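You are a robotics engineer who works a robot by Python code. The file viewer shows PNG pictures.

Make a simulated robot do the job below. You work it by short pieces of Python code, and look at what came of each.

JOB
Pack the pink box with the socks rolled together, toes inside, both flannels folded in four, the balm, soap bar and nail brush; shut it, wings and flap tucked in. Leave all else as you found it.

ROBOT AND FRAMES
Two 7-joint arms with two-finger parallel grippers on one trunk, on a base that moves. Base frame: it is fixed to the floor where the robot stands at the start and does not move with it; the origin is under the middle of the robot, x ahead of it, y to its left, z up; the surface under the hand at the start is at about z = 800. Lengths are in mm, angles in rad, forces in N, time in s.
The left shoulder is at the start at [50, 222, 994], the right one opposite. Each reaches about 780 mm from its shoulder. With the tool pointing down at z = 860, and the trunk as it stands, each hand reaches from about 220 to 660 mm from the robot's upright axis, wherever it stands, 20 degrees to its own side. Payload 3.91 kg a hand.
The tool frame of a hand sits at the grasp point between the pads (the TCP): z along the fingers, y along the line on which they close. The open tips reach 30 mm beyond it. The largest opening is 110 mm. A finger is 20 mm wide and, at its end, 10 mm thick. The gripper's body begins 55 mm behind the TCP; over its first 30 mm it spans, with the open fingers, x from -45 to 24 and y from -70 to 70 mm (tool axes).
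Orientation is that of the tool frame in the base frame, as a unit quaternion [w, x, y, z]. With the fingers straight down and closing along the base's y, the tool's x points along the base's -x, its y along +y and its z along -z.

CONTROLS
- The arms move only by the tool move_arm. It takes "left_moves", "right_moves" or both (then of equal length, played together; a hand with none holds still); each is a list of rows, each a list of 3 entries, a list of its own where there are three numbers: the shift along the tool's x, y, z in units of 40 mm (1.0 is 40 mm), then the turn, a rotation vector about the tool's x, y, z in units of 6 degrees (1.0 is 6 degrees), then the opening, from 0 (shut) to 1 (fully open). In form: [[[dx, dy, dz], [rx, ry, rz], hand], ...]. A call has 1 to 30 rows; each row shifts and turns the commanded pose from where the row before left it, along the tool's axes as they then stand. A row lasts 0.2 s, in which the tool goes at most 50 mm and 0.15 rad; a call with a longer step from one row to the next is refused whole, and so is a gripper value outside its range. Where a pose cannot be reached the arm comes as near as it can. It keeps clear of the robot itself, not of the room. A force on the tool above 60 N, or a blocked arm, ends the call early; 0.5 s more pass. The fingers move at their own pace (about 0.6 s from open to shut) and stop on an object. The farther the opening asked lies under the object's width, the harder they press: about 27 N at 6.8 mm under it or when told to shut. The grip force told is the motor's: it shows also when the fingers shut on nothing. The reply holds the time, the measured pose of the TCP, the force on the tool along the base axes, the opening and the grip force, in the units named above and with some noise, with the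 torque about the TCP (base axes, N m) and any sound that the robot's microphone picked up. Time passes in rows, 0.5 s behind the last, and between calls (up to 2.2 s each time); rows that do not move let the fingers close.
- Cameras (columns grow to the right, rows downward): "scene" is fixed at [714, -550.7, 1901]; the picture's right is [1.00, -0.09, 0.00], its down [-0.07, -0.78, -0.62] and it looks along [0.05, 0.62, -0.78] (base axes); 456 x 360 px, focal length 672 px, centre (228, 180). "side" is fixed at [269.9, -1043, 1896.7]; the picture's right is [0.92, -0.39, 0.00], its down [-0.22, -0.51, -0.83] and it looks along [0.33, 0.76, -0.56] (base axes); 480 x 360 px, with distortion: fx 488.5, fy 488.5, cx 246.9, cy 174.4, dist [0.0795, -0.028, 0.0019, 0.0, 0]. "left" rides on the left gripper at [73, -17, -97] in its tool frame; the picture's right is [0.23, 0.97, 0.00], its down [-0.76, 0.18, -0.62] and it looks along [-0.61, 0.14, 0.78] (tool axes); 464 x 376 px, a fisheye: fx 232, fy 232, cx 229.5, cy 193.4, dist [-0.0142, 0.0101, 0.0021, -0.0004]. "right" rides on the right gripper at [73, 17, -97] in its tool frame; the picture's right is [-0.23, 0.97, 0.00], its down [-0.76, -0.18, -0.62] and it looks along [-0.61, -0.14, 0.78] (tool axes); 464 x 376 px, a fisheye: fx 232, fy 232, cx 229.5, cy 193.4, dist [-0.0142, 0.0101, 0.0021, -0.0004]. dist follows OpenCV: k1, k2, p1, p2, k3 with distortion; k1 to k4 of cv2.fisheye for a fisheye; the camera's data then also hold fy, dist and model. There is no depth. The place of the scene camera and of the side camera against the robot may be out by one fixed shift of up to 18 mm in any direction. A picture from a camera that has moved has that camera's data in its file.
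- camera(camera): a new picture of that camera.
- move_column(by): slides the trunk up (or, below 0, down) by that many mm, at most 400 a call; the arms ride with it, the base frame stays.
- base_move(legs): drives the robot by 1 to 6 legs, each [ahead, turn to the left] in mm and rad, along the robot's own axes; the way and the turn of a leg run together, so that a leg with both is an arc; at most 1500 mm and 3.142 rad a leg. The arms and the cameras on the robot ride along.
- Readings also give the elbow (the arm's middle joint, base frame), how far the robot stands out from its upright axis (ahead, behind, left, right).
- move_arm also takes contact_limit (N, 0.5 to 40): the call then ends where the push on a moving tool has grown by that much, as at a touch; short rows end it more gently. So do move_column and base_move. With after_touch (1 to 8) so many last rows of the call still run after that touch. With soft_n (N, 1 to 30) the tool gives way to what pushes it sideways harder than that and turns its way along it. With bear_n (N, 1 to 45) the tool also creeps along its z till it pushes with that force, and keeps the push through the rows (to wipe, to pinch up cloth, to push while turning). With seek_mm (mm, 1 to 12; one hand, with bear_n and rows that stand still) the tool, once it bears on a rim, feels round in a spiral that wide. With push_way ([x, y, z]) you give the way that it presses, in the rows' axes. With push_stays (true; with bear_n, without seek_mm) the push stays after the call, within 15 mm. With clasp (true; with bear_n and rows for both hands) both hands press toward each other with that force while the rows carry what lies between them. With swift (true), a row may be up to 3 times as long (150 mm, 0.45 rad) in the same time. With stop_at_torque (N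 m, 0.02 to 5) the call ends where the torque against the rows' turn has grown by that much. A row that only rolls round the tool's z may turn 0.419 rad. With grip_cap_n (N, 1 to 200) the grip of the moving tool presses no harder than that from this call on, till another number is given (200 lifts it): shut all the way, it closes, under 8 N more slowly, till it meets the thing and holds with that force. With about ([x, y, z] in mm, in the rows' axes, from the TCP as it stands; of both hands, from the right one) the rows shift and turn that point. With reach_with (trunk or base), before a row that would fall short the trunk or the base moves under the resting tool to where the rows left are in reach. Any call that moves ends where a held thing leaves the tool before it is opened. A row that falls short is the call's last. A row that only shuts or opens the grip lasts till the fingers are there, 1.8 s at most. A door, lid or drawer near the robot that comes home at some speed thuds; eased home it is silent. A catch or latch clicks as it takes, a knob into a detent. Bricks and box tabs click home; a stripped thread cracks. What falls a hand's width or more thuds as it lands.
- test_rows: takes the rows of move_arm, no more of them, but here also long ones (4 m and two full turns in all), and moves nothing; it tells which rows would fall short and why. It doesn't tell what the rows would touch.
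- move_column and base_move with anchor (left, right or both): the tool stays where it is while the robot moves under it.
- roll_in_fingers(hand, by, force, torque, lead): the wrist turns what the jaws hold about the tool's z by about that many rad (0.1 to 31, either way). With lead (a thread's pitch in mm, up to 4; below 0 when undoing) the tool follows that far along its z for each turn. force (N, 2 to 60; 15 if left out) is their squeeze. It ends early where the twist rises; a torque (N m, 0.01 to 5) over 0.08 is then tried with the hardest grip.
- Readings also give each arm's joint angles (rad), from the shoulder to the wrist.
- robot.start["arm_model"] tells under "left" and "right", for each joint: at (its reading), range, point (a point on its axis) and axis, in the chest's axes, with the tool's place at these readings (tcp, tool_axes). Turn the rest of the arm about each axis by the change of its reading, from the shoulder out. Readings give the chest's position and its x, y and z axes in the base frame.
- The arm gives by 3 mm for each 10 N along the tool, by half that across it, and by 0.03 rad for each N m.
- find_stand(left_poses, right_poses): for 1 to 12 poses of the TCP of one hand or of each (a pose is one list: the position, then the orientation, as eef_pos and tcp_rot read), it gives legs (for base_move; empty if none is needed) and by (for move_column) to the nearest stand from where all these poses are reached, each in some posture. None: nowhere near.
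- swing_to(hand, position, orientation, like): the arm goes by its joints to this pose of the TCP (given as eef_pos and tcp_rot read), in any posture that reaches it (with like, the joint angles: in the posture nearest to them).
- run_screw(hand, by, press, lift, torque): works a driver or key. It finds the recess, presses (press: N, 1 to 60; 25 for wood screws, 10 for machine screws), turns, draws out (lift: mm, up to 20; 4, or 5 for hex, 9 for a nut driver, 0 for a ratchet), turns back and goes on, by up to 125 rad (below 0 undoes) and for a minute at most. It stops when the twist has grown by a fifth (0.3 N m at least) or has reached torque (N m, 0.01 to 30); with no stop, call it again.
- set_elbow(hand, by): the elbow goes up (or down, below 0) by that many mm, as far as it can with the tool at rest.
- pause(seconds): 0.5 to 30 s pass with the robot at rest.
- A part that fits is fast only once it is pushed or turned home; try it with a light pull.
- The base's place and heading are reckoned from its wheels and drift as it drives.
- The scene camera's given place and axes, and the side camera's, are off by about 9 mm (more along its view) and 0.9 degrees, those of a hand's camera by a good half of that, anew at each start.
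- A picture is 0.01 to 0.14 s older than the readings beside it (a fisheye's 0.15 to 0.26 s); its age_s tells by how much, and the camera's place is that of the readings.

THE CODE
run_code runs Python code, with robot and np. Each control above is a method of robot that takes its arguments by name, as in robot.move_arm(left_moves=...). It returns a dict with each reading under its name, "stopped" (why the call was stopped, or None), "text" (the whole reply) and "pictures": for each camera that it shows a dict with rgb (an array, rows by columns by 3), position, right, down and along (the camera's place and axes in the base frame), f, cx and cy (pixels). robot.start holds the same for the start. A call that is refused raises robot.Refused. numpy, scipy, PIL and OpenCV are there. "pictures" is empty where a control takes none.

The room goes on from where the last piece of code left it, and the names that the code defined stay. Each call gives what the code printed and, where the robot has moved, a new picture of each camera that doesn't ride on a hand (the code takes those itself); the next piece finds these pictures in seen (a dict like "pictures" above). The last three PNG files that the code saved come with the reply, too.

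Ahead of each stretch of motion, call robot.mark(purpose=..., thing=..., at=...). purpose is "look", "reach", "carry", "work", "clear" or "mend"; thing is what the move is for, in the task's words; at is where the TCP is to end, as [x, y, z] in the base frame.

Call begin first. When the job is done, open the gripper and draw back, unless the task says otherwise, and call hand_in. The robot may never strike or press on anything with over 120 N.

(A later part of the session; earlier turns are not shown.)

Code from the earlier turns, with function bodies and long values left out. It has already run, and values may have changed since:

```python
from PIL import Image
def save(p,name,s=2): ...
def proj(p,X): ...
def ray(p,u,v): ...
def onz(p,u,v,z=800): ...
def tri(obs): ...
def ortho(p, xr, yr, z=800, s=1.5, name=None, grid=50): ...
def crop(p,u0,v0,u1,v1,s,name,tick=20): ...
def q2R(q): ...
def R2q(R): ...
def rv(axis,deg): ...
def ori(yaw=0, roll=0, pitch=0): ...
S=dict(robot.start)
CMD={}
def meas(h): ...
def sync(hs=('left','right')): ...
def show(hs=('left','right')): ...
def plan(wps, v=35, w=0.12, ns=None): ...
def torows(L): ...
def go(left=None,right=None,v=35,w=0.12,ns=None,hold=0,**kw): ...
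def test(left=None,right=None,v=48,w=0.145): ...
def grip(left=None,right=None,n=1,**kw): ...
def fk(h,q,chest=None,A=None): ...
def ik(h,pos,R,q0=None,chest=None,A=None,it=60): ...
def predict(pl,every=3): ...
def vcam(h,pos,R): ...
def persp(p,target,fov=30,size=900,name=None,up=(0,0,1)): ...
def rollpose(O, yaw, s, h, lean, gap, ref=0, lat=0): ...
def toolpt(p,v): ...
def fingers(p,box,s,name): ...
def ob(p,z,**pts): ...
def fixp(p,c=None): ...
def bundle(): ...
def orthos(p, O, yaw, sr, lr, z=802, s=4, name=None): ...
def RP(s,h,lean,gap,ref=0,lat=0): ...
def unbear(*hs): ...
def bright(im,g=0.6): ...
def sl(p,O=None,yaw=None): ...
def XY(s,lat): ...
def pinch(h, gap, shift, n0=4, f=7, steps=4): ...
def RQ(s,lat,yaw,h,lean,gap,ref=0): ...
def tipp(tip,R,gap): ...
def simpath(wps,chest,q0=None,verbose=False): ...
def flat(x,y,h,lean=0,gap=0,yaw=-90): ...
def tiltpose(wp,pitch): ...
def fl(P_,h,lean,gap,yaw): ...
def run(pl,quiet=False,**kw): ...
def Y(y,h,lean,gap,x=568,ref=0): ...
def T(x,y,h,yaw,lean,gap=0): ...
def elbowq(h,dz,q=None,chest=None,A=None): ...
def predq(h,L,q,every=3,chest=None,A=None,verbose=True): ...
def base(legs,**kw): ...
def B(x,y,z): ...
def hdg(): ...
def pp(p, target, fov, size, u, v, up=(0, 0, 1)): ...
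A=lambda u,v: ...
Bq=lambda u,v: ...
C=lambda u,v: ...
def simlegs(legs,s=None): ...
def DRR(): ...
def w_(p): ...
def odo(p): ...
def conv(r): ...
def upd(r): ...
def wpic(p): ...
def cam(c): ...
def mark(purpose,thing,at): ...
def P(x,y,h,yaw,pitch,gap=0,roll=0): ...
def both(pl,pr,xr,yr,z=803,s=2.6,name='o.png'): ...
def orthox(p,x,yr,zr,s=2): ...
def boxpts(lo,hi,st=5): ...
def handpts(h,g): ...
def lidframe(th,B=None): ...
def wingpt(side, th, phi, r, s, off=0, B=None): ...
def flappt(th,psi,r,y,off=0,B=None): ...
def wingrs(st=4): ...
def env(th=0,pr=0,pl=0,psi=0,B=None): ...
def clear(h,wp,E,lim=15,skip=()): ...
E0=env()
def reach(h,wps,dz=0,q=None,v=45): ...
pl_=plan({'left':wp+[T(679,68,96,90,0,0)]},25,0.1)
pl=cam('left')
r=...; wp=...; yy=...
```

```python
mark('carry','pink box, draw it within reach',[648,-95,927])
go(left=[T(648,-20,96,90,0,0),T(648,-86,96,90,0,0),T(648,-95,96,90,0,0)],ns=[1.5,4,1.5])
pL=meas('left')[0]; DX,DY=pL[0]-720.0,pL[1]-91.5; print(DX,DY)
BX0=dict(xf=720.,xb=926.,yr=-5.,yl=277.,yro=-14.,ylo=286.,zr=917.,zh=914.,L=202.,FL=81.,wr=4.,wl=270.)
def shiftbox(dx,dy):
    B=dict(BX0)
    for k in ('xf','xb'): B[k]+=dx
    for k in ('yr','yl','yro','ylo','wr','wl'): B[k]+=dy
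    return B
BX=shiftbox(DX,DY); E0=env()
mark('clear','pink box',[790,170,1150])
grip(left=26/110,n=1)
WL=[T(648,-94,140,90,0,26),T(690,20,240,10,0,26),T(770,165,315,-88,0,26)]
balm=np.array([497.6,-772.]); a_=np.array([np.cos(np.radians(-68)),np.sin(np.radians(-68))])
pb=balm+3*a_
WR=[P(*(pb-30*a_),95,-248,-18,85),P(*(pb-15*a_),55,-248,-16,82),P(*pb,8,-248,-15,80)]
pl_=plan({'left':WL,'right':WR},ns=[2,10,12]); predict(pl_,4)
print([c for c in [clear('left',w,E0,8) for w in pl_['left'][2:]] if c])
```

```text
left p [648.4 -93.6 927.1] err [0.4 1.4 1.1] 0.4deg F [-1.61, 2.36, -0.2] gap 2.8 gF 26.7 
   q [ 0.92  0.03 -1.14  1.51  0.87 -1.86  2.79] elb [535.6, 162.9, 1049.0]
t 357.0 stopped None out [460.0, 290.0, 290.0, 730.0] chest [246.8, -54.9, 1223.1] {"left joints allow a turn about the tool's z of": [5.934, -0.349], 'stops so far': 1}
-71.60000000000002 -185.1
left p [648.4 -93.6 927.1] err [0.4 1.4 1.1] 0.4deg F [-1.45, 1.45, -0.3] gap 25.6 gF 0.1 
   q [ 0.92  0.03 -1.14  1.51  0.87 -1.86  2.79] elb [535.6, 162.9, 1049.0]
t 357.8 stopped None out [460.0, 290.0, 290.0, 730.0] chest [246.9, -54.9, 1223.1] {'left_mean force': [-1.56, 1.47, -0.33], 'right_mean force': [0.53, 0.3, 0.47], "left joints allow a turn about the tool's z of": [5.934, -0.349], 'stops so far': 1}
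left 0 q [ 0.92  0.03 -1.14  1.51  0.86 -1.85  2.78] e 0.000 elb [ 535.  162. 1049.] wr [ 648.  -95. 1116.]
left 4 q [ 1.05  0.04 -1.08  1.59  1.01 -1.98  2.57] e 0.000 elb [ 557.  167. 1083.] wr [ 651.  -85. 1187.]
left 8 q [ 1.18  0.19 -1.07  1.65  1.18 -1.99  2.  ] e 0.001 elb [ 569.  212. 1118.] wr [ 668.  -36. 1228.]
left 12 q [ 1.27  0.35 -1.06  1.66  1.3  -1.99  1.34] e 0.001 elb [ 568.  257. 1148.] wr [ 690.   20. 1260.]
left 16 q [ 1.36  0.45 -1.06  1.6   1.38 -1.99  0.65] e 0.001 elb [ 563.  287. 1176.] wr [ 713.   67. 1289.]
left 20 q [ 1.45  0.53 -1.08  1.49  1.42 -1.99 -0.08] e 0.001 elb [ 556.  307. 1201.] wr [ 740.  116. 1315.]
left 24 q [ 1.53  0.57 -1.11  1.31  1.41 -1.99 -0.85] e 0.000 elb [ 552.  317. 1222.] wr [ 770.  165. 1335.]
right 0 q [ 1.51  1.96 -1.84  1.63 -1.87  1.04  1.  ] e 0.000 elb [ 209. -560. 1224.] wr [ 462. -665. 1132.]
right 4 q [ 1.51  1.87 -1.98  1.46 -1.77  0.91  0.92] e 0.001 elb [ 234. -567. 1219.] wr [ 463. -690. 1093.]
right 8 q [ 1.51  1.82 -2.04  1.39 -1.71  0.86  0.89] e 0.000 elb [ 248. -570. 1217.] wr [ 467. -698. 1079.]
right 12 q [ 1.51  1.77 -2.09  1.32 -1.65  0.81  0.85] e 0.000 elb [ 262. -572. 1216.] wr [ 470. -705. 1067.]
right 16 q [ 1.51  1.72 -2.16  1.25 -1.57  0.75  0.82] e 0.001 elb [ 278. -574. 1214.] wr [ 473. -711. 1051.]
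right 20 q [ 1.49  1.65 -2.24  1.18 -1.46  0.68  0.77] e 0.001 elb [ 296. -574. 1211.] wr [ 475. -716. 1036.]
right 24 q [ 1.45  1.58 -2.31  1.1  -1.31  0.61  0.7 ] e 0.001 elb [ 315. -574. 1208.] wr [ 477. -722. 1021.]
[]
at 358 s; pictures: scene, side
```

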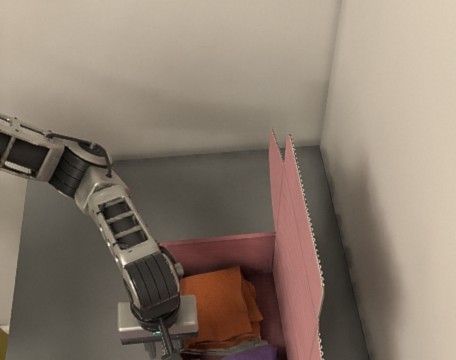

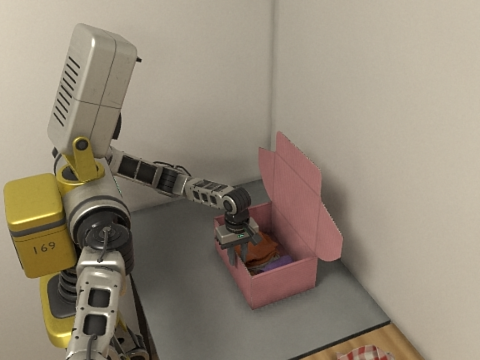

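```python
ps=cam('scene'); pd=cam('side'); pr=cam('right'); plf=cam('left')
save(ps,'s.png',2); save(pd,'d.png',2)
im=Image.new('RGB',(464*4,376*2)); im.paste(Image.fromarray(plf['rgb'].astype(np.uint8)).resize((928,752),Image.LANCZOS),(0,0)); im.paste(Image.fromarray(pr['rgb'].astype(np.uint8)).resize((928,752),Image.LANCZOS),(928,0)); im.save('h.png')
print({k:v for k,v in S.items() if k not in('text','pictures')})
```

```text
{'stopped': None, 't': 357.8, 'left_eef_pos': [648.4, -93.6, 927.1], 'left_tcp_rot': [0.0009631085465687732, 0.7091436649568237, -0.7050604677731458, -0.002017834741636015], 'left_force': [-1.45, 1.45, -0.3], 'left_torque': [-0.22, -0.05, 0.07], 'left_finger_gap': 25.6, 'left_grasp_force': 0.1, 'left_joint angles': [0.92, 0.031, -1.136, 1.51, 0.866, -1.857, 2.787], 'left_elbow': [535.6, 162.9, 1049.0], 'right_eef_pos': [487.8, -725.5, 954.0], 'right_tcp_rot': [0.0986492090553621, 0.8180099356833135, -0.5480273742255372, 0.14420151100316453], 'right_force': [0.61, 0.18, 0.4], 'right_torque': [0.06, 0.05, -0.16], 'right_finger_gap': 84.8, 'right_grasp_force': 0.2, 'right_joint angles': [1.51, 1.957, -1.836, 1.63, -1.878, 1.038, 0.995], 'right_elbow': [209.8, -560.6, 1224.0], 'trunk travel left (down, up)': [-465.0, 17.0], 'robot x, y, heading': [249.9, -56.5, 0.0173], 'stands out': [460.0, 290.0, 290.0, 730.0], 'chest position': [246.9, -54.9, 1223.1], 'chest axes': [[np.float64(0.9999237466068731), np.float64(0.015069206073118782), np.float64(0.0)], [np.float64(-0.015069206073118784), np.float64(0.999923746606873), np.float64(0.0)], [np.float64(0.0), np.float64(0.0), np.float64(1.0)]], 'arm_model': {'left': {'at': [1.95477, 0.41382, -1.83975, 0.8697, 1.90939, -1.71444, 0.43319], 'range': [[-1.15192, 2.96706], [-0.40143, 2.56563], [-2.56563, 2.56563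], [0.03491, 2.51327], [-2.86234, 2.86234], [-2.00713, 2.00713], [-3.00197, 3.00197]], 'point': [[50.0, 157.8, 0.0], [50.0, 222.2, 0.0], [125.8, 258.1, 30.6], [311.8, 324.3, 100.0], [401.7, 303.6, 119.9], [577.6, 222.3, 148.0], [577.6, 222.2, 93.0]], 'axis': [[0.0, -1.0, 0.0], [-0.3746, 0.0, 0.9272], [-0.8489, -0.4022, -0.343], [0.262, 0.2433, -0.9339], [-0.8984, 0.415, -0.1439], [-0.4195, -0.9077, 0.0014], [-0.0001, 0.0015, 1.0]], 'slides': [False, False, False, False, False, False, False], 'tcp': [577.6, 222.0, -42.0], 'tool_axes': [[-1.0, -0.0003, -0.0001], [-0.0003, 1.0, -0.0015], [0.0001, -0.0015, -1.0]]}, 'right': {'at': [2.0272, 0.5154, -1.59593, 1.75912, -1.14319, 1.68965, -1.88042], 'range': [[-1.15192, 2.96706], [-0.40143, 2.56563], [-2.56563, 2.56563], [0.03491, 2.51327], [-2.86234, 2.86234], [-2.00713, 2.00713], [-3.00197, 3.00197]], 'point': [[50.0, -157.8, 0.0], [50.0, -222.2, 0.0], [119.7, -266.2, 34.2], [291.5, -351.5, 118.0], [336.1, -270.7, 137.3], [394.7, -85.3, 160.6], [394.8, -85.3, 105.6]], 'axis': [[0.0, -1.0, 0.0], [0.4407, 0.0, -0.8977], [0.7811, -0.4929, 0.3835], [-0.4294, 0.0219, 0.9028], [0.2991, 0.9467, 0.1193], [-0.9535, 0.3014, -0.0015], [0.0016, 0.0002, -1.0]], 'slides': [False, False, False, False, False, False, False], 'tcp': [395.0, -85.2, -29.4], 'tool_axes': [[-1.0, -0.0034, -0.0016], [-0.0034, 1.0, 0.0002], [0.0016, 0.0002, -1.0]]}}, "right joints allow a turn about the tool's z of": [2.094, -4.014], "left joints allow a turn about the tool's z of": [5.934, -0.349], 'left_mean force': [-1.56, 1.47, -0.33], 'right_mean force': [0.53, 0.3, 0.47], 'right hand out of reach, approached as far as the arm can': 'row 10 (row 10: the arm would meet the other arm; short by 9.0 mm and 0.052 rad)', 'stops so far': 1, 'stopped in leg 1': "the robot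 was blocked (the scanner: something stands in the base's way); the commanded pose is now the measured one", 'stopped in row 6 (left hand)': 'the held thing left the tool; the commanded pose is now the measured one'}
at 358 s; pictures: s.png, d.png, h.png
```

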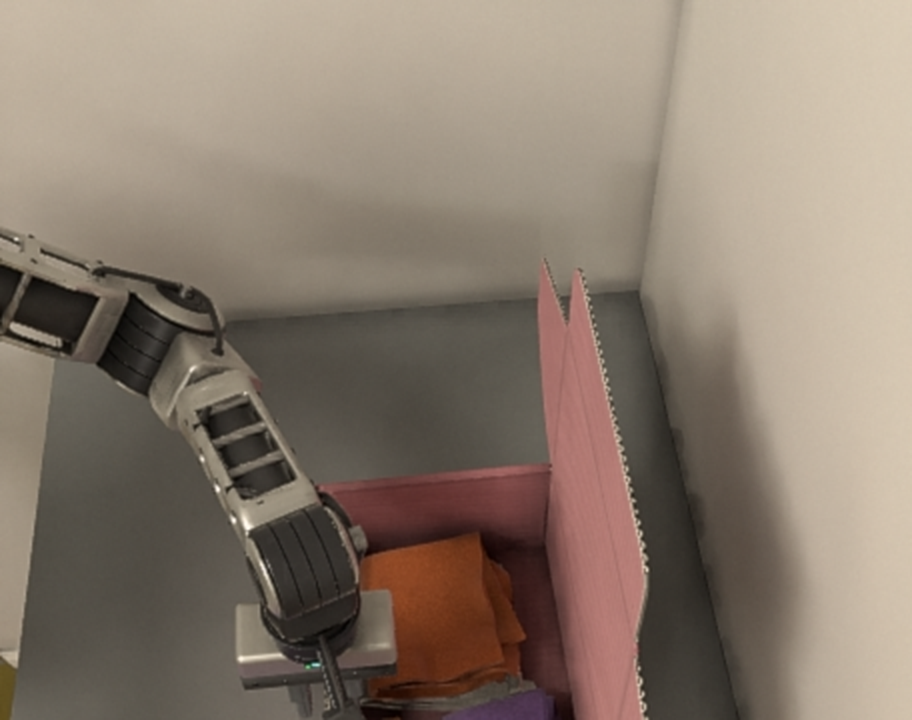

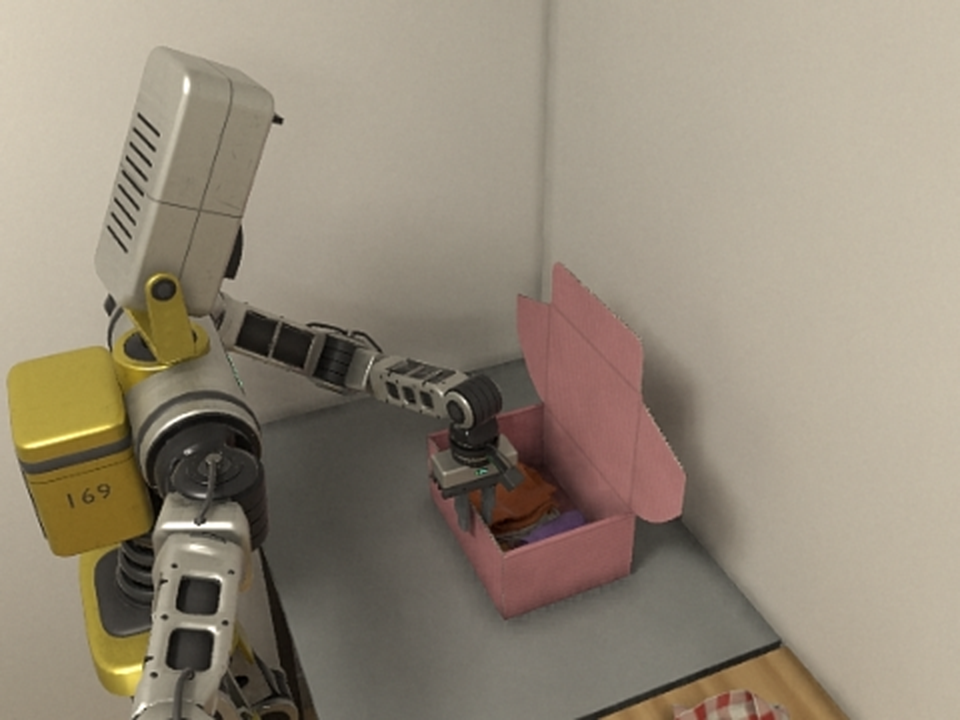

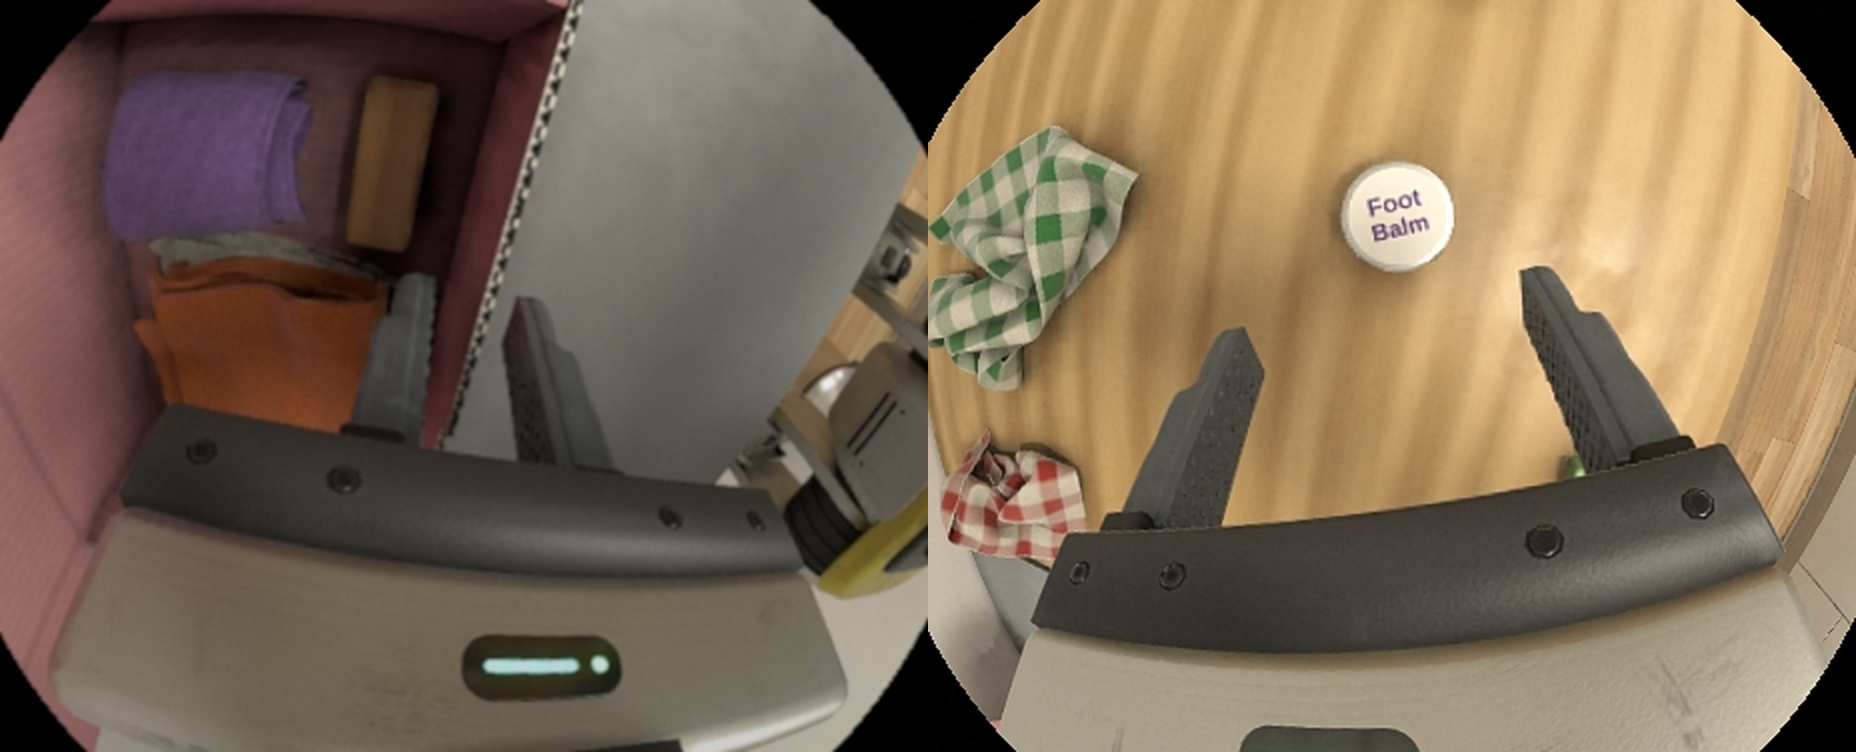

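```python
WL=[T(648,-94,140,90),T(735,20,290,0),T(850,168,330,-90)]
WL=[(p,R,30/110) for p,R,o in WL]; WL[0]=(WL[0][0],WL[0][1],26/110)
pl_=plan({'left':WL,'right':WR},35,0.14,[2,11,11])
predq('left',pl_['left'],np.array(S['left_joint angles']),every=3)
for i,wp in enumerate(pl_['left']):
    c_=clear('left',wp,E0,25)
    if c_: print(i,c_)
predq('right',pl_['right'],np.array(S['right_joint angles']),every=6)
r=robot.test_rows(**{h+'_moves':torows(L) for h,L in pl_.items()}); print(r['text'])
# balm check
for u,v in [((1398-928)/2-.25,217/2-.25)]:
    print(onz(pr,u,v,828.5))
```

```text
Traceback (most recent call last):
  File "code172", line 1, in <module>
    WL=[T(648,-94,140,90),T(735,20,290,0),T(850,168,330,-90)]
        ~^^^^^^^^^^^^^^^^
TypeError: T() missing 1 required positional argument: 'lean'
at 358 s; pictures: none, as the robot has not moved
```

```python
WL=[P(648,-94,140,90,0,26),P(735,20,290,0,0,30),P(850,168,330,-90,0,30)]
pl_=plan({'left':WL,'right':WR},35,0.14,[2,11,11])
predq('left',pl_['left'],np.array(S['left_joint angles']),every=3)
for i,wp in enumerate(pl_['left']):
    c_=clear('left',wp,E0,25)
    if c_: print(i,c_)
predq('right',pl_['right'],np.array(S['right_joint angles']),every=6)
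r=robot.test_rows(**{h+'_moves':torows(L) for h,L in pl_.items()}); print(r['text'])
# balm check
for u,v in [((1398-928)/2-.25,215/2-.25)]:
    print(onz(pr,u,v,828.5))
```

```text
left 0 q [ 0.92  0.03 -1.14  1.51  0.86 -1.85  2.78] e 0.000 elb [ 535.  162. 1049.] wr [ 648.  -95. 1116.]
left 3 q [ 1.02  0.02 -1.08  1.57  0.97 -1.97  2.69] e 0.000 elb [ 553.  161. 1076.] wr [ 649.  -92. 1178.]
left 6 q [ 1.18  0.09 -1.08  1.58  1.15 -1.99  2.28] e 0.001 elb [ 573.  181. 1119.] wr [ 666.  -69. 1229.]
left 9 q [ 1.33  0.18 -1.08  1.53  1.29 -1.99  1.78] e 0.001 elb [ 582.  209. 1161.] wr [ 694.  -32. 1272.]
left 12 q [ 1.43  0.26 -1.09  1.43  1.36 -1.99  1.22] e 0.001 elb [ 583.  232. 1190.] wr [ 726.    8. 1303.]
left 15 q [ 1.49  0.31 -1.1   1.32  1.38 -1.98  0.65] e 0.000 elb [ 581.  247. 1209.] wr [ 754.   44. 1321.]
left 18 q [ 1.56  0.34 -1.12  1.17  1.38 -1.97  0.06] e 0.000 elb [ 579.  255. 1227.] wr [ 784.   83. 1336.]
left 21 q [ 1.62  0.34 -1.16  0.96  1.36 -1.94 -0.57] e 0.000 elb [ 578.  254. 1245.] wr [ 816.  124. 1346.]
left 24 q [ 1.69  0.27 -1.22  0.61  1.32 -1.88 -1.26] e 0.001 elb [ 581.  233. 1266.] wr [ 850.  168. 1350.]
  worst 0.001 elb min [ 535.  159. 1049.] max [ 583.  256. 1266.] qmin [ 0.92  0.01 -1.22  0.61  0.86 -1.99 -1.26] qmax [ 1.69  0.35 -1.08  1.58  1.38 -1.85  2.82]
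0 ['f+/front 11', 'f-/front 11']
1 ['f+/front 12', 'f-/front 11']
19 ['block/flap 19']
20 ['block/flap 15']
21 ['block/flap 19']
right 0 q [ 1.51  1.96 -1.84  1.63 -1.87  1.04  1.  ] e 0.000 elb [ 209. -560. 1224.] wr [ 462. -665. 1132.]
right 6 q [ 1.51  1.85 -2.01  1.43 -1.74  0.88  0.91] e 0.000 elb [ 240. -568. 1218.] wr [ 464. -693. 1086.]
right 12 q [ 1.51  1.78 -2.08  1.34 -1.66  0.83  0.86] e 0.000 elb [ 258. -572. 1216.] wr [ 470. -703. 1070.]
right 18 q [ 1.5   1.7  -2.19  1.23 -1.54  0.73  0.81] e 0.001 elb [ 283. -574. 1213.] wr [ 474. -712. 1047.]
right 24 q [ 1.45  1.58 -2.31  1.1  -1.31  0.61  0.7 ] e 0.000 elb [ 316. -574. 1208.] wr [ 477. -722. 1021.]
  worst 0.001 elb min [ 209. -574. 1208.] max [ 316. -560. 1224.] qmin [ 1.45  1.58 -2.31  1.1  -1.87  0.61  0.7 ] qmax [ 1.51  1.96 -1.84  1.63 -1.31  1.04  1.  ]
every row is in reach
[ 497.63 -771.62  828.5 ]
at 358 s; pictures: scene, side
```

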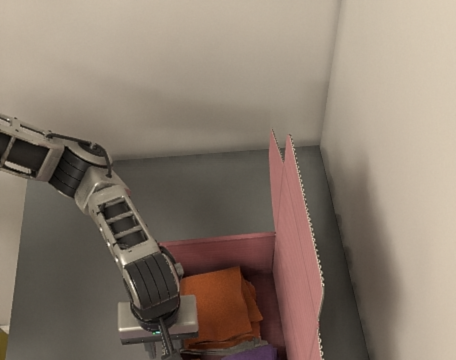

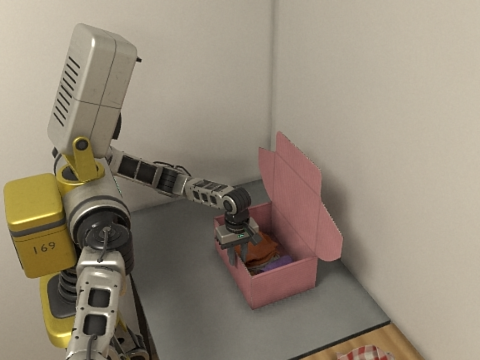

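```python
WL=[P(648,-94,140,90,0,26),P(715,35,280,5,0,30),P(790,145,322,-60,0,30),P(842,170,330,-90,0,30)]
mid=((WR[1][0]+WR[2][0])/2,WR[2][1],80/110)
WR4=[WR[0],WR[1],mid,WR[2]]
pl_=plan({'left':WL,'right':WR4},35,0.145,[2,10.5,7.5,4])
predq('left',pl_['left'],np.array(S['left_joint angles']),verbose=False)
bad=[(i,clear('left',wp,E0,25)) for i,wp in enumerate(pl_['left']) if i>1 and clear('left',wp,E0,25)]
print(len(pl_['left']),bad)
if not bad:
    mark('reach','balm',WR[2][0])
    run(pl_)
    pr=cam('right'); plf=cam('left')
    def hh(name='h.png'):
        im=Image.new('RGB',(464*4,376*2)); im.paste(Image.fromarray(plf['rgb'].astype(np.uint8)).resize((928,752),Image.LANCZOS),(0,0)); im.paste(Image.fromarray(pr['rgb'].astype(np.uint8)).resize((928,752),Image.LANCZOS),(928,0)); im.save(name)
    hh()
```

```text
worst 0.001 elb min [ 535.  159. 1049.] max [ 578.  293. 1261.] qmin [ 0.92  0.02 -1.22  0.71  0.86 -1.99 -1.21] qmax [ 1.68  0.48 -1.07  1.61  1.42 -1.85  2.81]
26 [(2, ['f+/front 24', 'f-/front 24'])]
at 358 s; pictures: none, as the robot has not moved
```

```python
mark('reach','balm',WR[2][0])
run(pl_)
pr=cam('right'); plf=cam('left')
def hh(name='h.png'):
    im=Image.new('RGB',(464*4,376*2)); im.paste(Image.fromarray(plf['rgb'].astype(np.uint8)).resize((928,752),Image.LANCZOS),(0,0)); im.paste(Image.fromarray(pr['rgb'].astype(np.uint8)).resize((928,752),Image.LANCZOS),(928,0)); im.save(name)
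hh()
```

```text
left p [ 842.4  171.5 1161.8] err [0.4 1.5 1.8] 0.2deg F [-2.28, 0.58, 0.3] gap 28.8 gF 0.1 
   q [ 1.74  0.33 -1.39  0.7   1.49 -1.84 -1.21] elb [575.8, 250.5, 1276.0]
right p [ 497.3 -767.2  838.1] err [1.48 0.38 1.12] 0.6deg F [-0.4, 0.01, 1.6] gap 81.6 gF 0.0 
   q [ 1.4   1.57 -2.26  1.1  -1.32  0.61  0.71] elb [317.4, -573.6, 1210.0]
t 363.2 stopped None out [660.0, 290.0, 360.0, 780.0] chest [246.8, -54.8, 1224.8] {"left joints allow a turn about the tool's z of": [1.745, -4.189], "right joints allow a turn about the tool's z of": [2.269, -3.665], 'stops so far': 1}
at 363 s; pictures: scene, side, h.png
```

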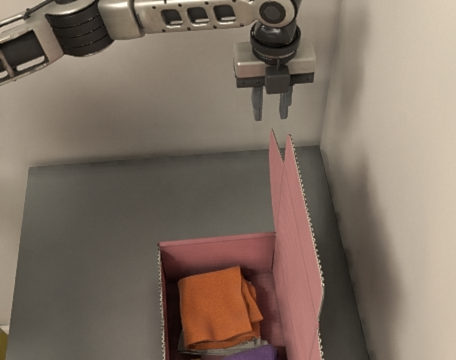

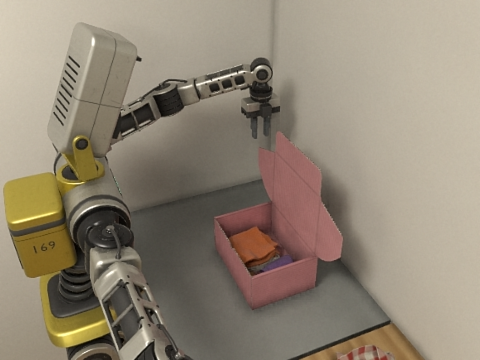

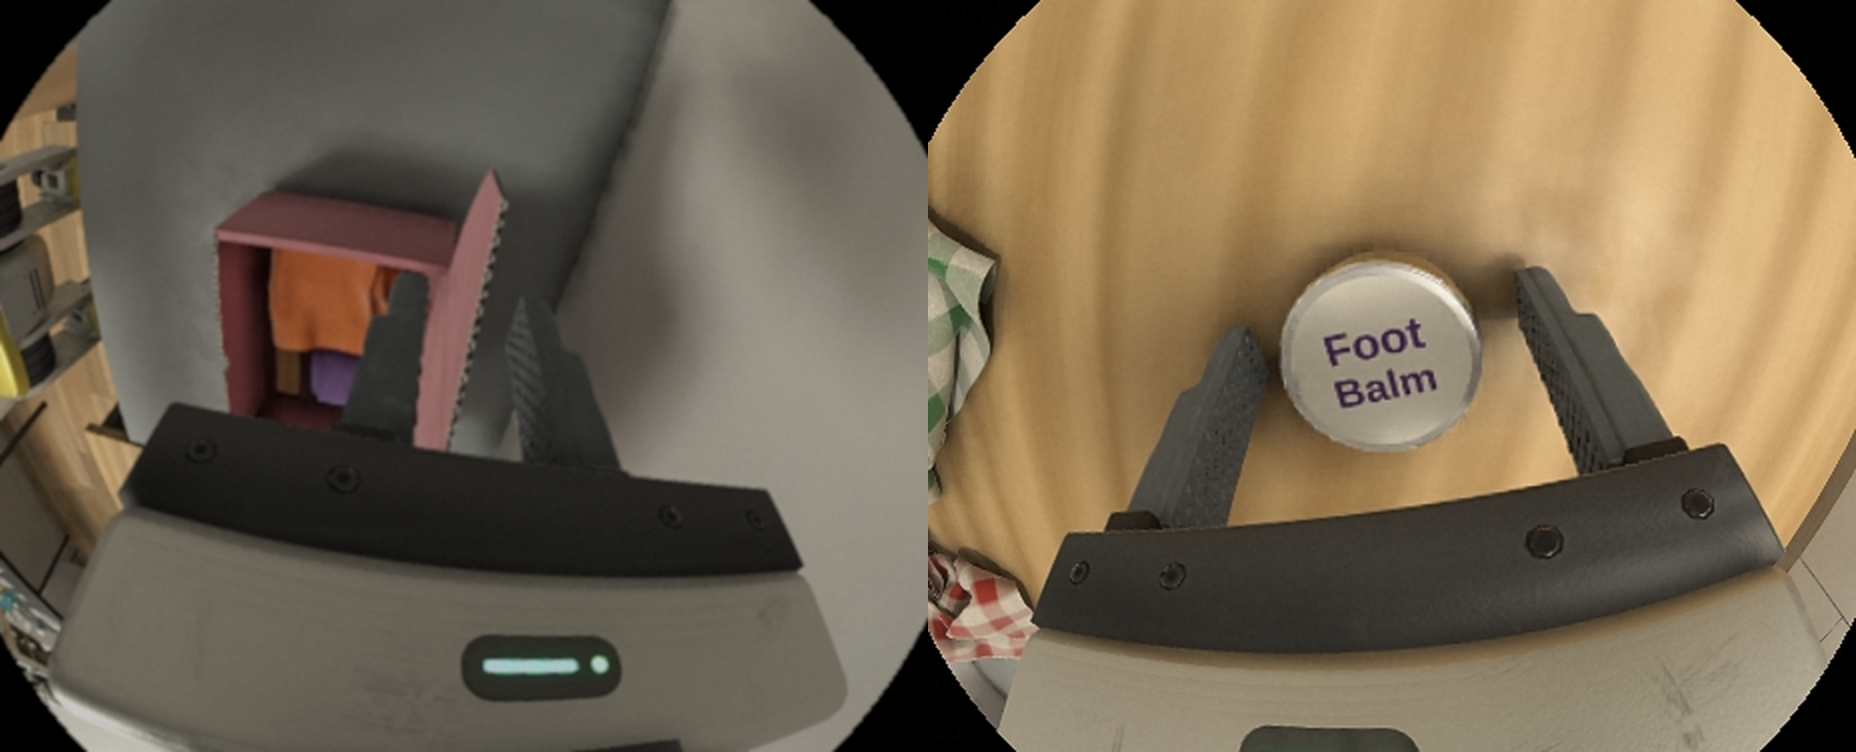

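```python
ps=cam('scene'); pd=cam('side')
a=ortho(ps,(630,880),(-210,120),852,2.6,None,20); b=ortho(plf,(630,880),(-210,120),852,2.6,None,20)
im=Image.new('RGB',(a.width*2,a.height)); im.paste(a,(0,0)); im.paste(b,(a.width,0)); im.save('o.png')
persp(plf,(800,100,1000),45,900,'p.png',up=(0,1,0))
print(onz(pr,(1381-928)/2-.25,354/2-.25,828.5), meas('right')[0])
```

```text
[ 497.46 -770.65  828.5 ] [ 497.3 -767.2  838.1]
at 363 s; pictures: o.png, p.png
```

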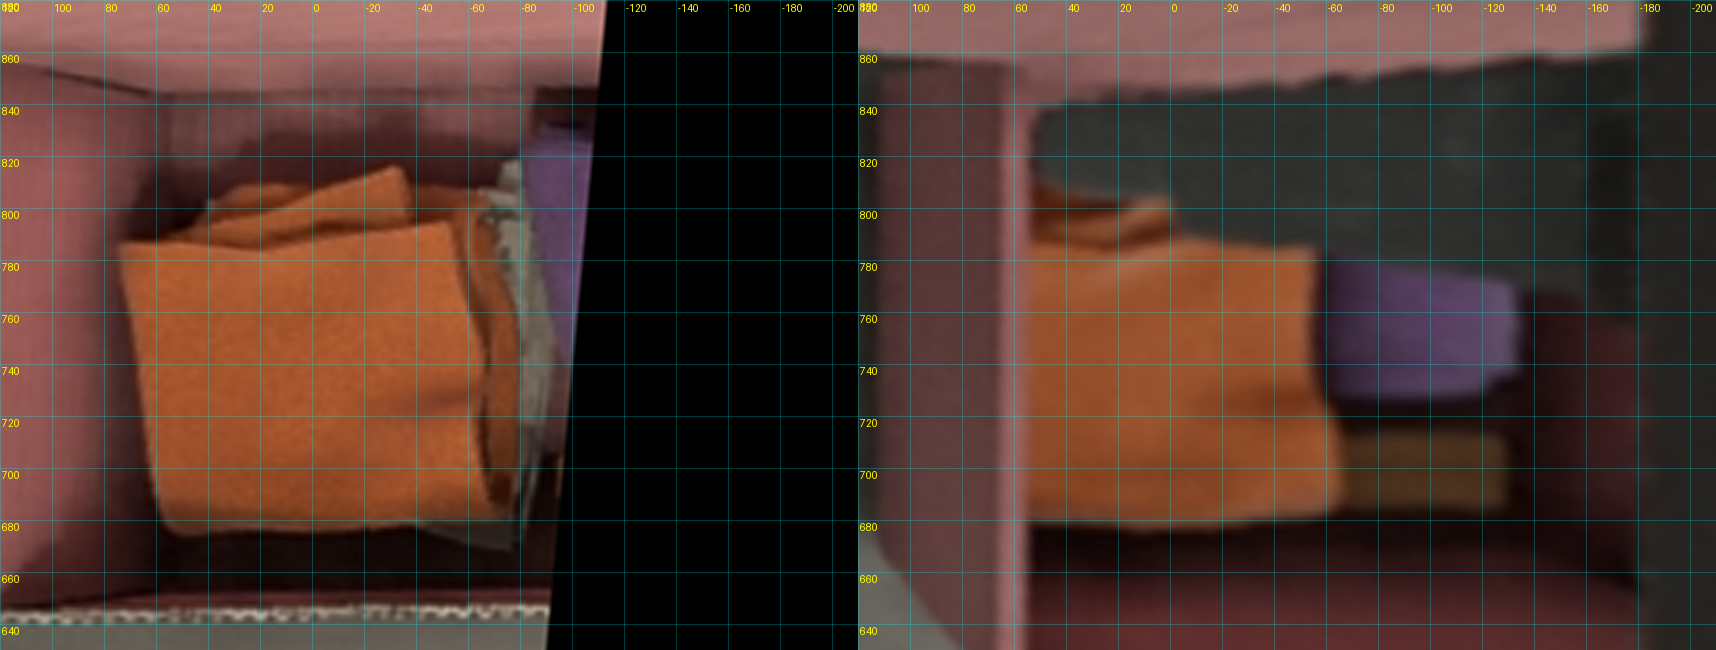

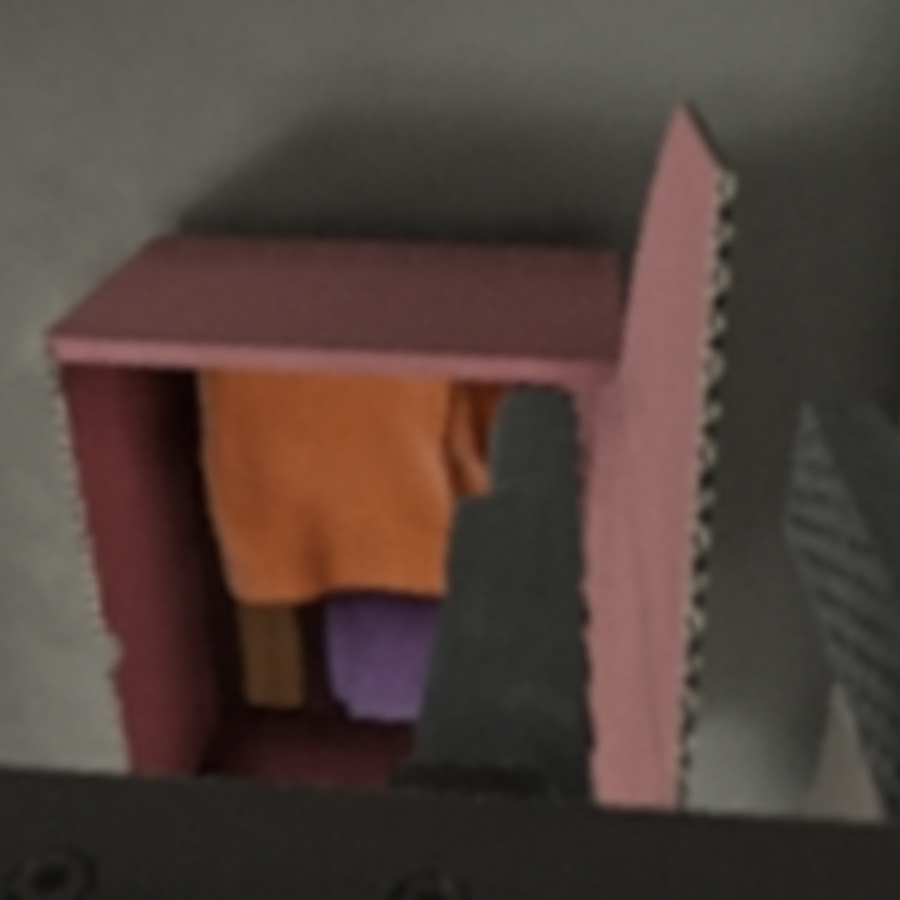

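```python
GB=57
def Wb(x,y,h,yaw,pitch=-15,gap=48): return P(x,y,h,yaw,pitch,gap)
p0,R0=CMD['right']
WR=[(p0+[0,6,45],R0,48/110),Wb(590,-480,170,-200),Wb(700,-150,185,-135),Wb(738,22,140,-102),Wb(740,32,85,-100),Wb(740,33,54,-100)]
pl_=plan({'right':WR},42,0.14,[2,7,8,5,2.5,2.5])
predq('right',pl_['right'],np.array(S['right_joint angles']),every=4)
print(len(pl_['right']),[(i,clear('right',(p,R,57/110),E0,30)) for i,(p,R,o) in enumerate(pl_['right']) if i>1 and clear('right',(p,R,57/110),E0,30)])
for p,R,o in pl_['right']: print((p+30*R[:,2]).round(),end=' ')
r=robot.test_rows(right_moves=torows(pl_['right'])); print(r['text'])
```

```text
right 0 q [ 1.39  1.57 -2.27  1.09 -1.29  0.61  0.69] e 0.000 elb [ 317. -574. 1210.] wr [ 477. -722. 1021.]
right 4 q [ 1.53  1.82 -1.99  1.4  -1.66  0.91  0.7 ] e 0.000 elb [ 248. -570. 1219.] wr [ 476. -695. 1094.]
right 8 q [ 1.54  1.9  -1.77  1.98 -1.84  1.16  0.78] e 0.000 elb [ 226. -565. 1224.] wr [ 508. -557. 1160.]
right 12 q [ 1.56  1.63 -1.71  2.24 -1.86  1.28  0.86] e 0.000 elb [ 307. -574. 1222.] wr [ 550. -422. 1186.]
right 16 q [ 1.58  1.18 -1.69  2.19 -1.82  1.28  0.78] e 0.000 elb [ 437. -541. 1223.] wr [ 602. -306. 1194.]
right 20 q [ 1.57  0.73 -1.66  1.92 -1.72  1.25  0.47] e 0.000 elb [ 538. -456. 1223.] wr [ 658. -194. 1197.]
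right 24 q [ 1.51  0.27 -1.65  1.48 -1.64  1.21  0.07] e 0.000 elb [ 593. -332. 1205.] wr [ 708.  -69. 1175.]
right 28 q [ 1.39  0.08 -1.68  1.18 -1.63  1.14 -0.26] e 0.000 elb [ 593. -275. 1169.] wr [ 729.  -26. 1116.]
right 32 q [ 1.3   0.03 -1.71  1.08 -1.66  1.07 -0.33] e 0.000 elb [ 587. -262. 1143.] wr [ 730.  -23. 1067.]
  worst 0.001 elb min [ 221. -574. 1143.] max [ 596. -262. 1224.] qmin [ 1.3   0.03 -2.27  1.08 -1.86  0.61 -0.33] qmax [ 1.58  1.92 -1.65  2.25 -1.29  1.29  0.87]
33 [(32, ['body/front 30'])]
[ 499. -775.  808.] [ 499. -773.  828.] [ 499. -770.  847.] [ 500. -763.  864.] [ 506. -744.  882.] [ 515. -715.  900.] [ 527. -677.  917.] [ 540. -635.  933.] [ 554. -591.  948.] [ 569. -546.  959.] [ 582. -505.  967.] [ 594. -468.  971.] [ 606. -433.  974.] [ 618. -397.  976.] [ 631. -361.  978.] [ 644. -325.  980.] [ 656. -290.  982.] [ 668. -255.  983.] [ 680. -221.  984.] [ 690. -187.  985.] [ 699. -155.  985.] [ 707. -121.  984.] [716. -85. 979.] [724. -49. 972.] [731. -17. 963.] [736.   8. 952.] [738.  22. 941.] [739.  27. 925.] [740.  30. 904.] [740.  32. 886.] [740.  33. 873.] [740.  33. 862.] [740.  33. 854.] Traceback (most recent call last):
  File "code177", line 9, in <module>
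    r=robot.test_rows(right_moves=torows(pl_['right'])); print(r['text'])
Refused: the rows must be a list of 1 to 30 entries
at 363 s; pictures: none, as the robot has not moved
```

```python
WR=[(p0+[0,8,45],R0,48/110),Wb(585,-490,150,-198),Wb(695,-170,170,-140),Wb(738,20,135,-104),Wb(740,32,85,-100),Wb(740,33,54,-100)]
pl_=plan({'right':WR},42,0.14,[2,8,8.5,5.5,2.5,2.5]); print(len(pl_['right']))
mark('reach','balm',p0)
grip(right=48/110)
print(S['right_finger_gap'],S['right_grasp_force'])
if 50<S['right_finger_gap']<60 and S['right_grasp_force']>8:
    pl_=plan({'right':WR},42,0.14,[2,8,8.5,5.5,2.5,2.5])
    mark('carry','balm',WR[-1][0]); run(pl_)
    pr=cam('right'); plf=cam('left'); hh()
```

```text
30
right p [ 497.3 -767.5  837.9] err [1.48 0.08 0.92] 0.5deg F [-0.6, 0.02, 1.9] gap 56.4 gF 23.7 
   q [ 1.4   1.57 -2.26  1.1  -1.32  0.61  0.71] elb [317.4, -573.6, 1210.0]
t 363.7 stopped None out [660.0, 290.0, 360.0, 780.0] chest [246.9, -54.8, 1224.8] {'left_mean force': [-2.2, 0.51, 0.57], 'right_mean force': [-0.58, -0.07, 1.74], "right joints allow a turn about the tool's z of": [2.269, -3.665], 'stops so far': 1}
56.4 23.7
right p [736.9  26.4 881.7] err [-1.75  1.05 -1.28] 0.3deg F [0.11, 0.4, 1.2] gap 56.4 gF 23.6 
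   q [ 1.26  0.04 -1.65  1.08 -1.72  1.1  -0.33] elb [584.0, -263.1, 1132.0]
t 369.9 stopped None out [660.0, 290.0, 360.0, 290.0] chest [246.8, -54.9, 1223.3] {"right joints allow a turn about the tool's z of": [3.316, -2.618], 'stops so far': 1}
at 370 s; pictures: scene, side, h.png
```

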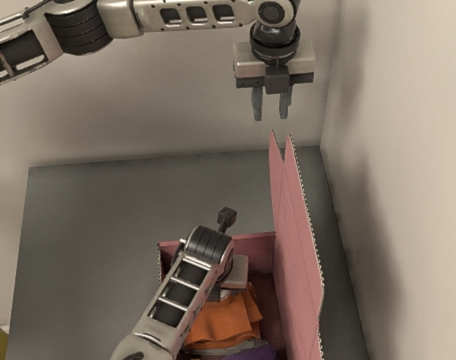

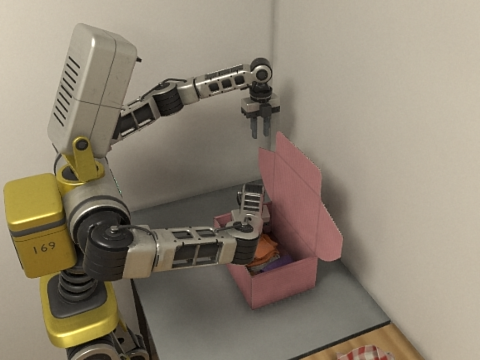

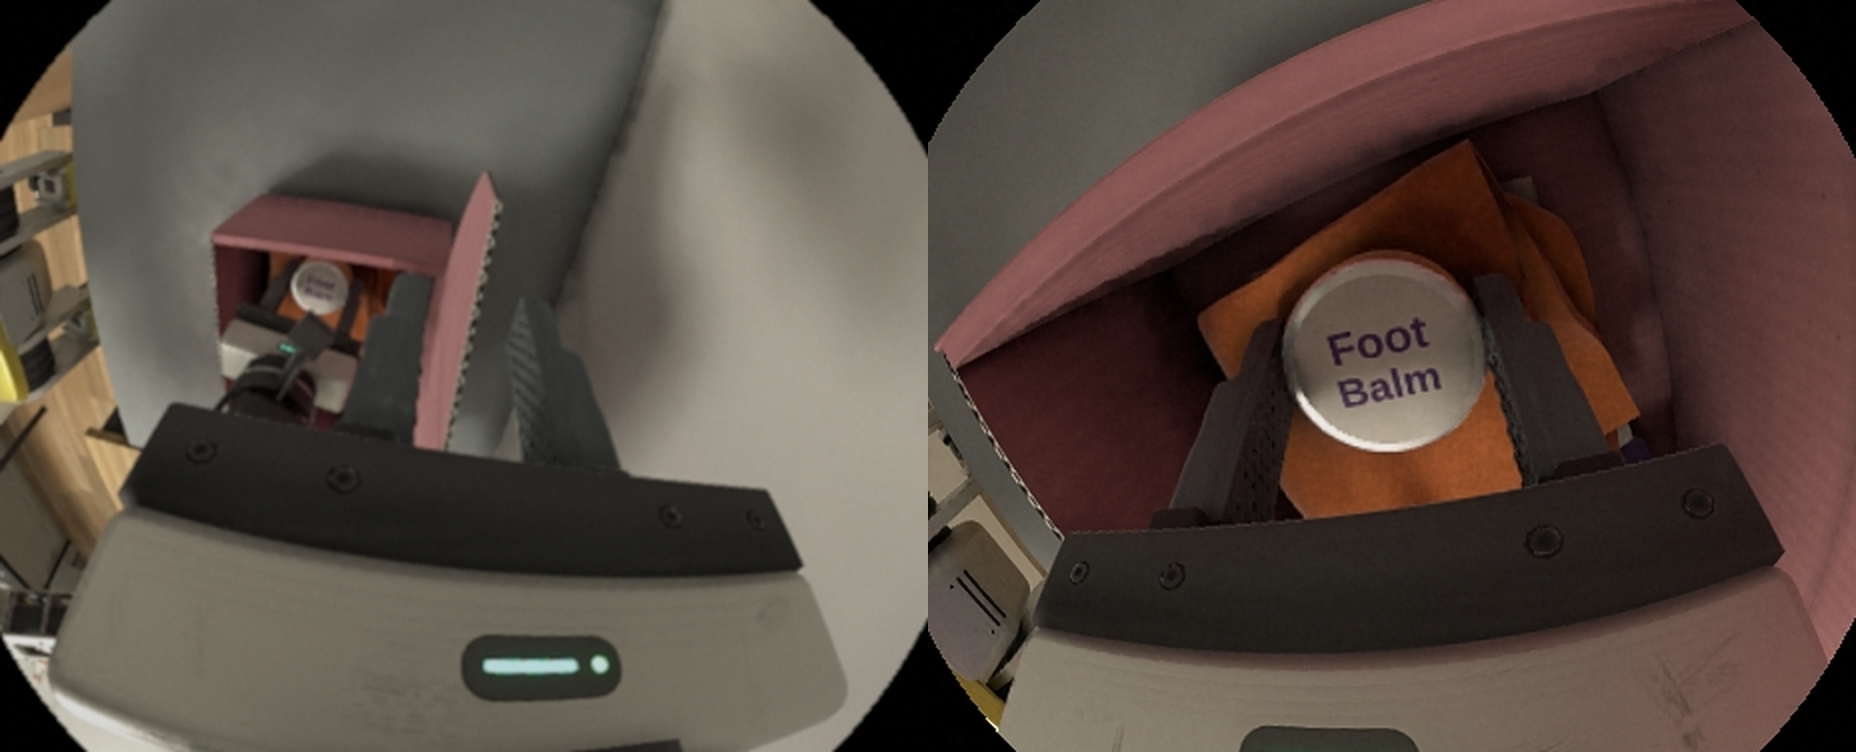

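```python
for (X,u,v) in [((787,73.5,852),(1468-928)/2-.25,141/2-.25),((678,57,852),(1200-928)/2-.25,315/2-.25)]:
    us,vs=proj(ps,X)[0]
    print(tri([(ps,us,vs),(pr,u,v)]))
crop(pr,130,60,370,270,4,'c.png')
p,R=meas('right'); print(p+30*R[:,2])
```

```text
(array([785.63,  77.48, 844.6 ]), [1.9, 1.9])
(array([678.07,  60.28, 845.87]), [0.3, 0.3])
[738.18  34.18 852.75]
at 370 s; pictures: c.png
```

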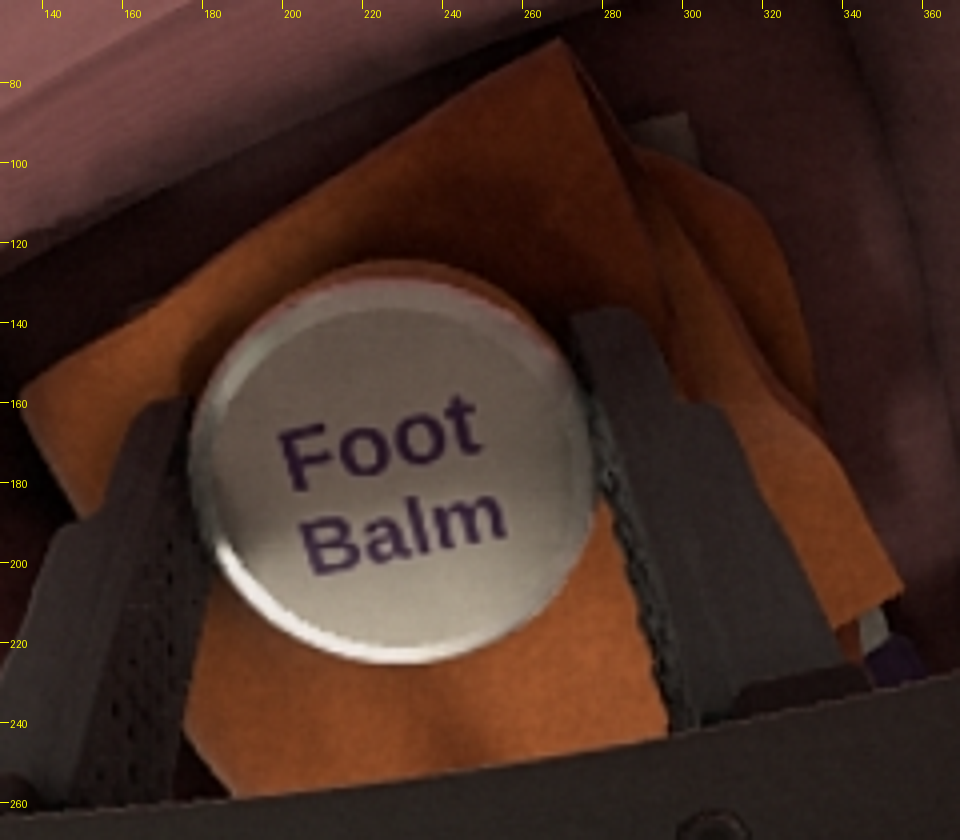

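```python
cands={}
for k,v in list(globals().items()):
    if isinstance(v,dict) and 'rgb' in v: cands[k]=v
    elif isinstance(v,dict):
        for k2,v2 in v.items():
            if isinstance(v2,dict) and 'rgb' in v2: cands['%s[%s]'%(k,k2)]=v2
    elif isinstance(v,list):
        for k2,v2 in enumerate(v):
            if isinstance(v2,dict) and 'rgb' in v2: cands['%s[%s]'%(k,k2)]=v2
X=np.array([330,-633,825.]); good=[]; seenid=set()
for k,p in cands.items():
    if id(p['rgb']) in seenid: continue
    seenid.add(id(p['rgb']))
    d=X-p['position']
    if d@p['along']<=0: continue
    u,v=proj(p,X)[0]; H,W=p['rgb'].shape[:2]
    if 0<u<W and 0<v<H:
        pat=p['rgb'][max(0,int(v)-12):int(v)+12,max(0,int(u)-12):int(u)+12].astype(float)
        g=(pat[...,1]-pat[...,0]>8).sum()
        good.append((g,k,round(np.linalg.norm(d)),round(u),round(v)))
good.sort(reverse=True); print(good[:12])
ims=[ortho(cands[k],(230,430),(-733,-533),822,2,None,20) for g,k,*_ in good[:4]]
im=Image.new('RGB',(400*len(ims),400))
for i,a in enumerate(ims): im.paste(a,(400*i,0))
im.save('o.png')
```

```text
Traceback (most recent call last):
  File "code180", line 5, in <module>
    for k2,v2 in v.items():
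                 ~~~~~~~^^
RuntimeError: dictionary changed size during iteration
at 370 s; pictures: none, as the robot has not moved
```

```python
def findpics():
    C={}
    for k,v in list(globals().items()):
        if k=='cands': continue
        if isinstance(v,dict) and 'rgb' in v: C[k]=v
        elif isinstance(v,dict):
            for k2,v2 in list(v.items()):
                if isinstance(v2,dict) and 'rgb' in v2: C['%s[%s]'%(k,k2)]=v2
        elif isinstance(v,list):
            for k2,v2 in enumerate(v):
                if isinstance(v2,dict) and 'rgb' in v2: C['%s[%s]'%(k,k2)]=v2
    return C
cands=findpics()
def look_old(X):
    good=[]; seenid=set()
    for k,p in cands.items():
        if id(p['rgb']) in seenid: continue
        seenid.add(id(p['rgb']))
        d=X-p['position']
        if d@np.array(p['along'])<=0: continue
        u,v=proj(p,X)[0]; H,W=p['rgb'].shape[:2]
        if 0<u<W and 0<v<H:
            pat=p['rgb'][max(0,int(v)-12):int(v)+12,max(0,int(u)-12):int(u)+12].astype(float)
            good.append((int((pat[...,1]-pat[...,0]>8).sum()),k,round(np.linalg.norm(d)),round(u),round(v)))
    good.sort(reverse=True); return good
good=look_old(np.array([330,-633,825.])); print(len(cands),good[:12])
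ims=[ortho(cands[k],(230,430),(-733,-533),822,2,None,20) for g,k,*_ in good[:4]]
im=Image.new('RGB',(400*len(ims),400))
for i,a in enumerate(ims): im.paste(a,(400*i,0))
im.save('o.png')
```

```text
496 [(218, 'PIC[121]', 469, 336, 125), (215, 'PIC[123]', 553, 389, 144), (204, 'PIC[119]', 469, 336, 125), (192, 'PIC[118]', 406, 122, 177), (188, 'PIC[11]', 424, 37, 245), (161, 'PIC[12]', 424, 38, 246), (158, 'PIC[13]', 408, 13, 286), (149, 'PIC[8]', 434, 15, 269), (142, 'PIC[24]', 450, 6, 277), (140, 'PIC[0]', 473, 74, 92), (139, 'PIC[115]', 421, 36, 40), (120, 'PIC[154]', 514, 21, 229)]
at 370 s; pictures: o.png
```

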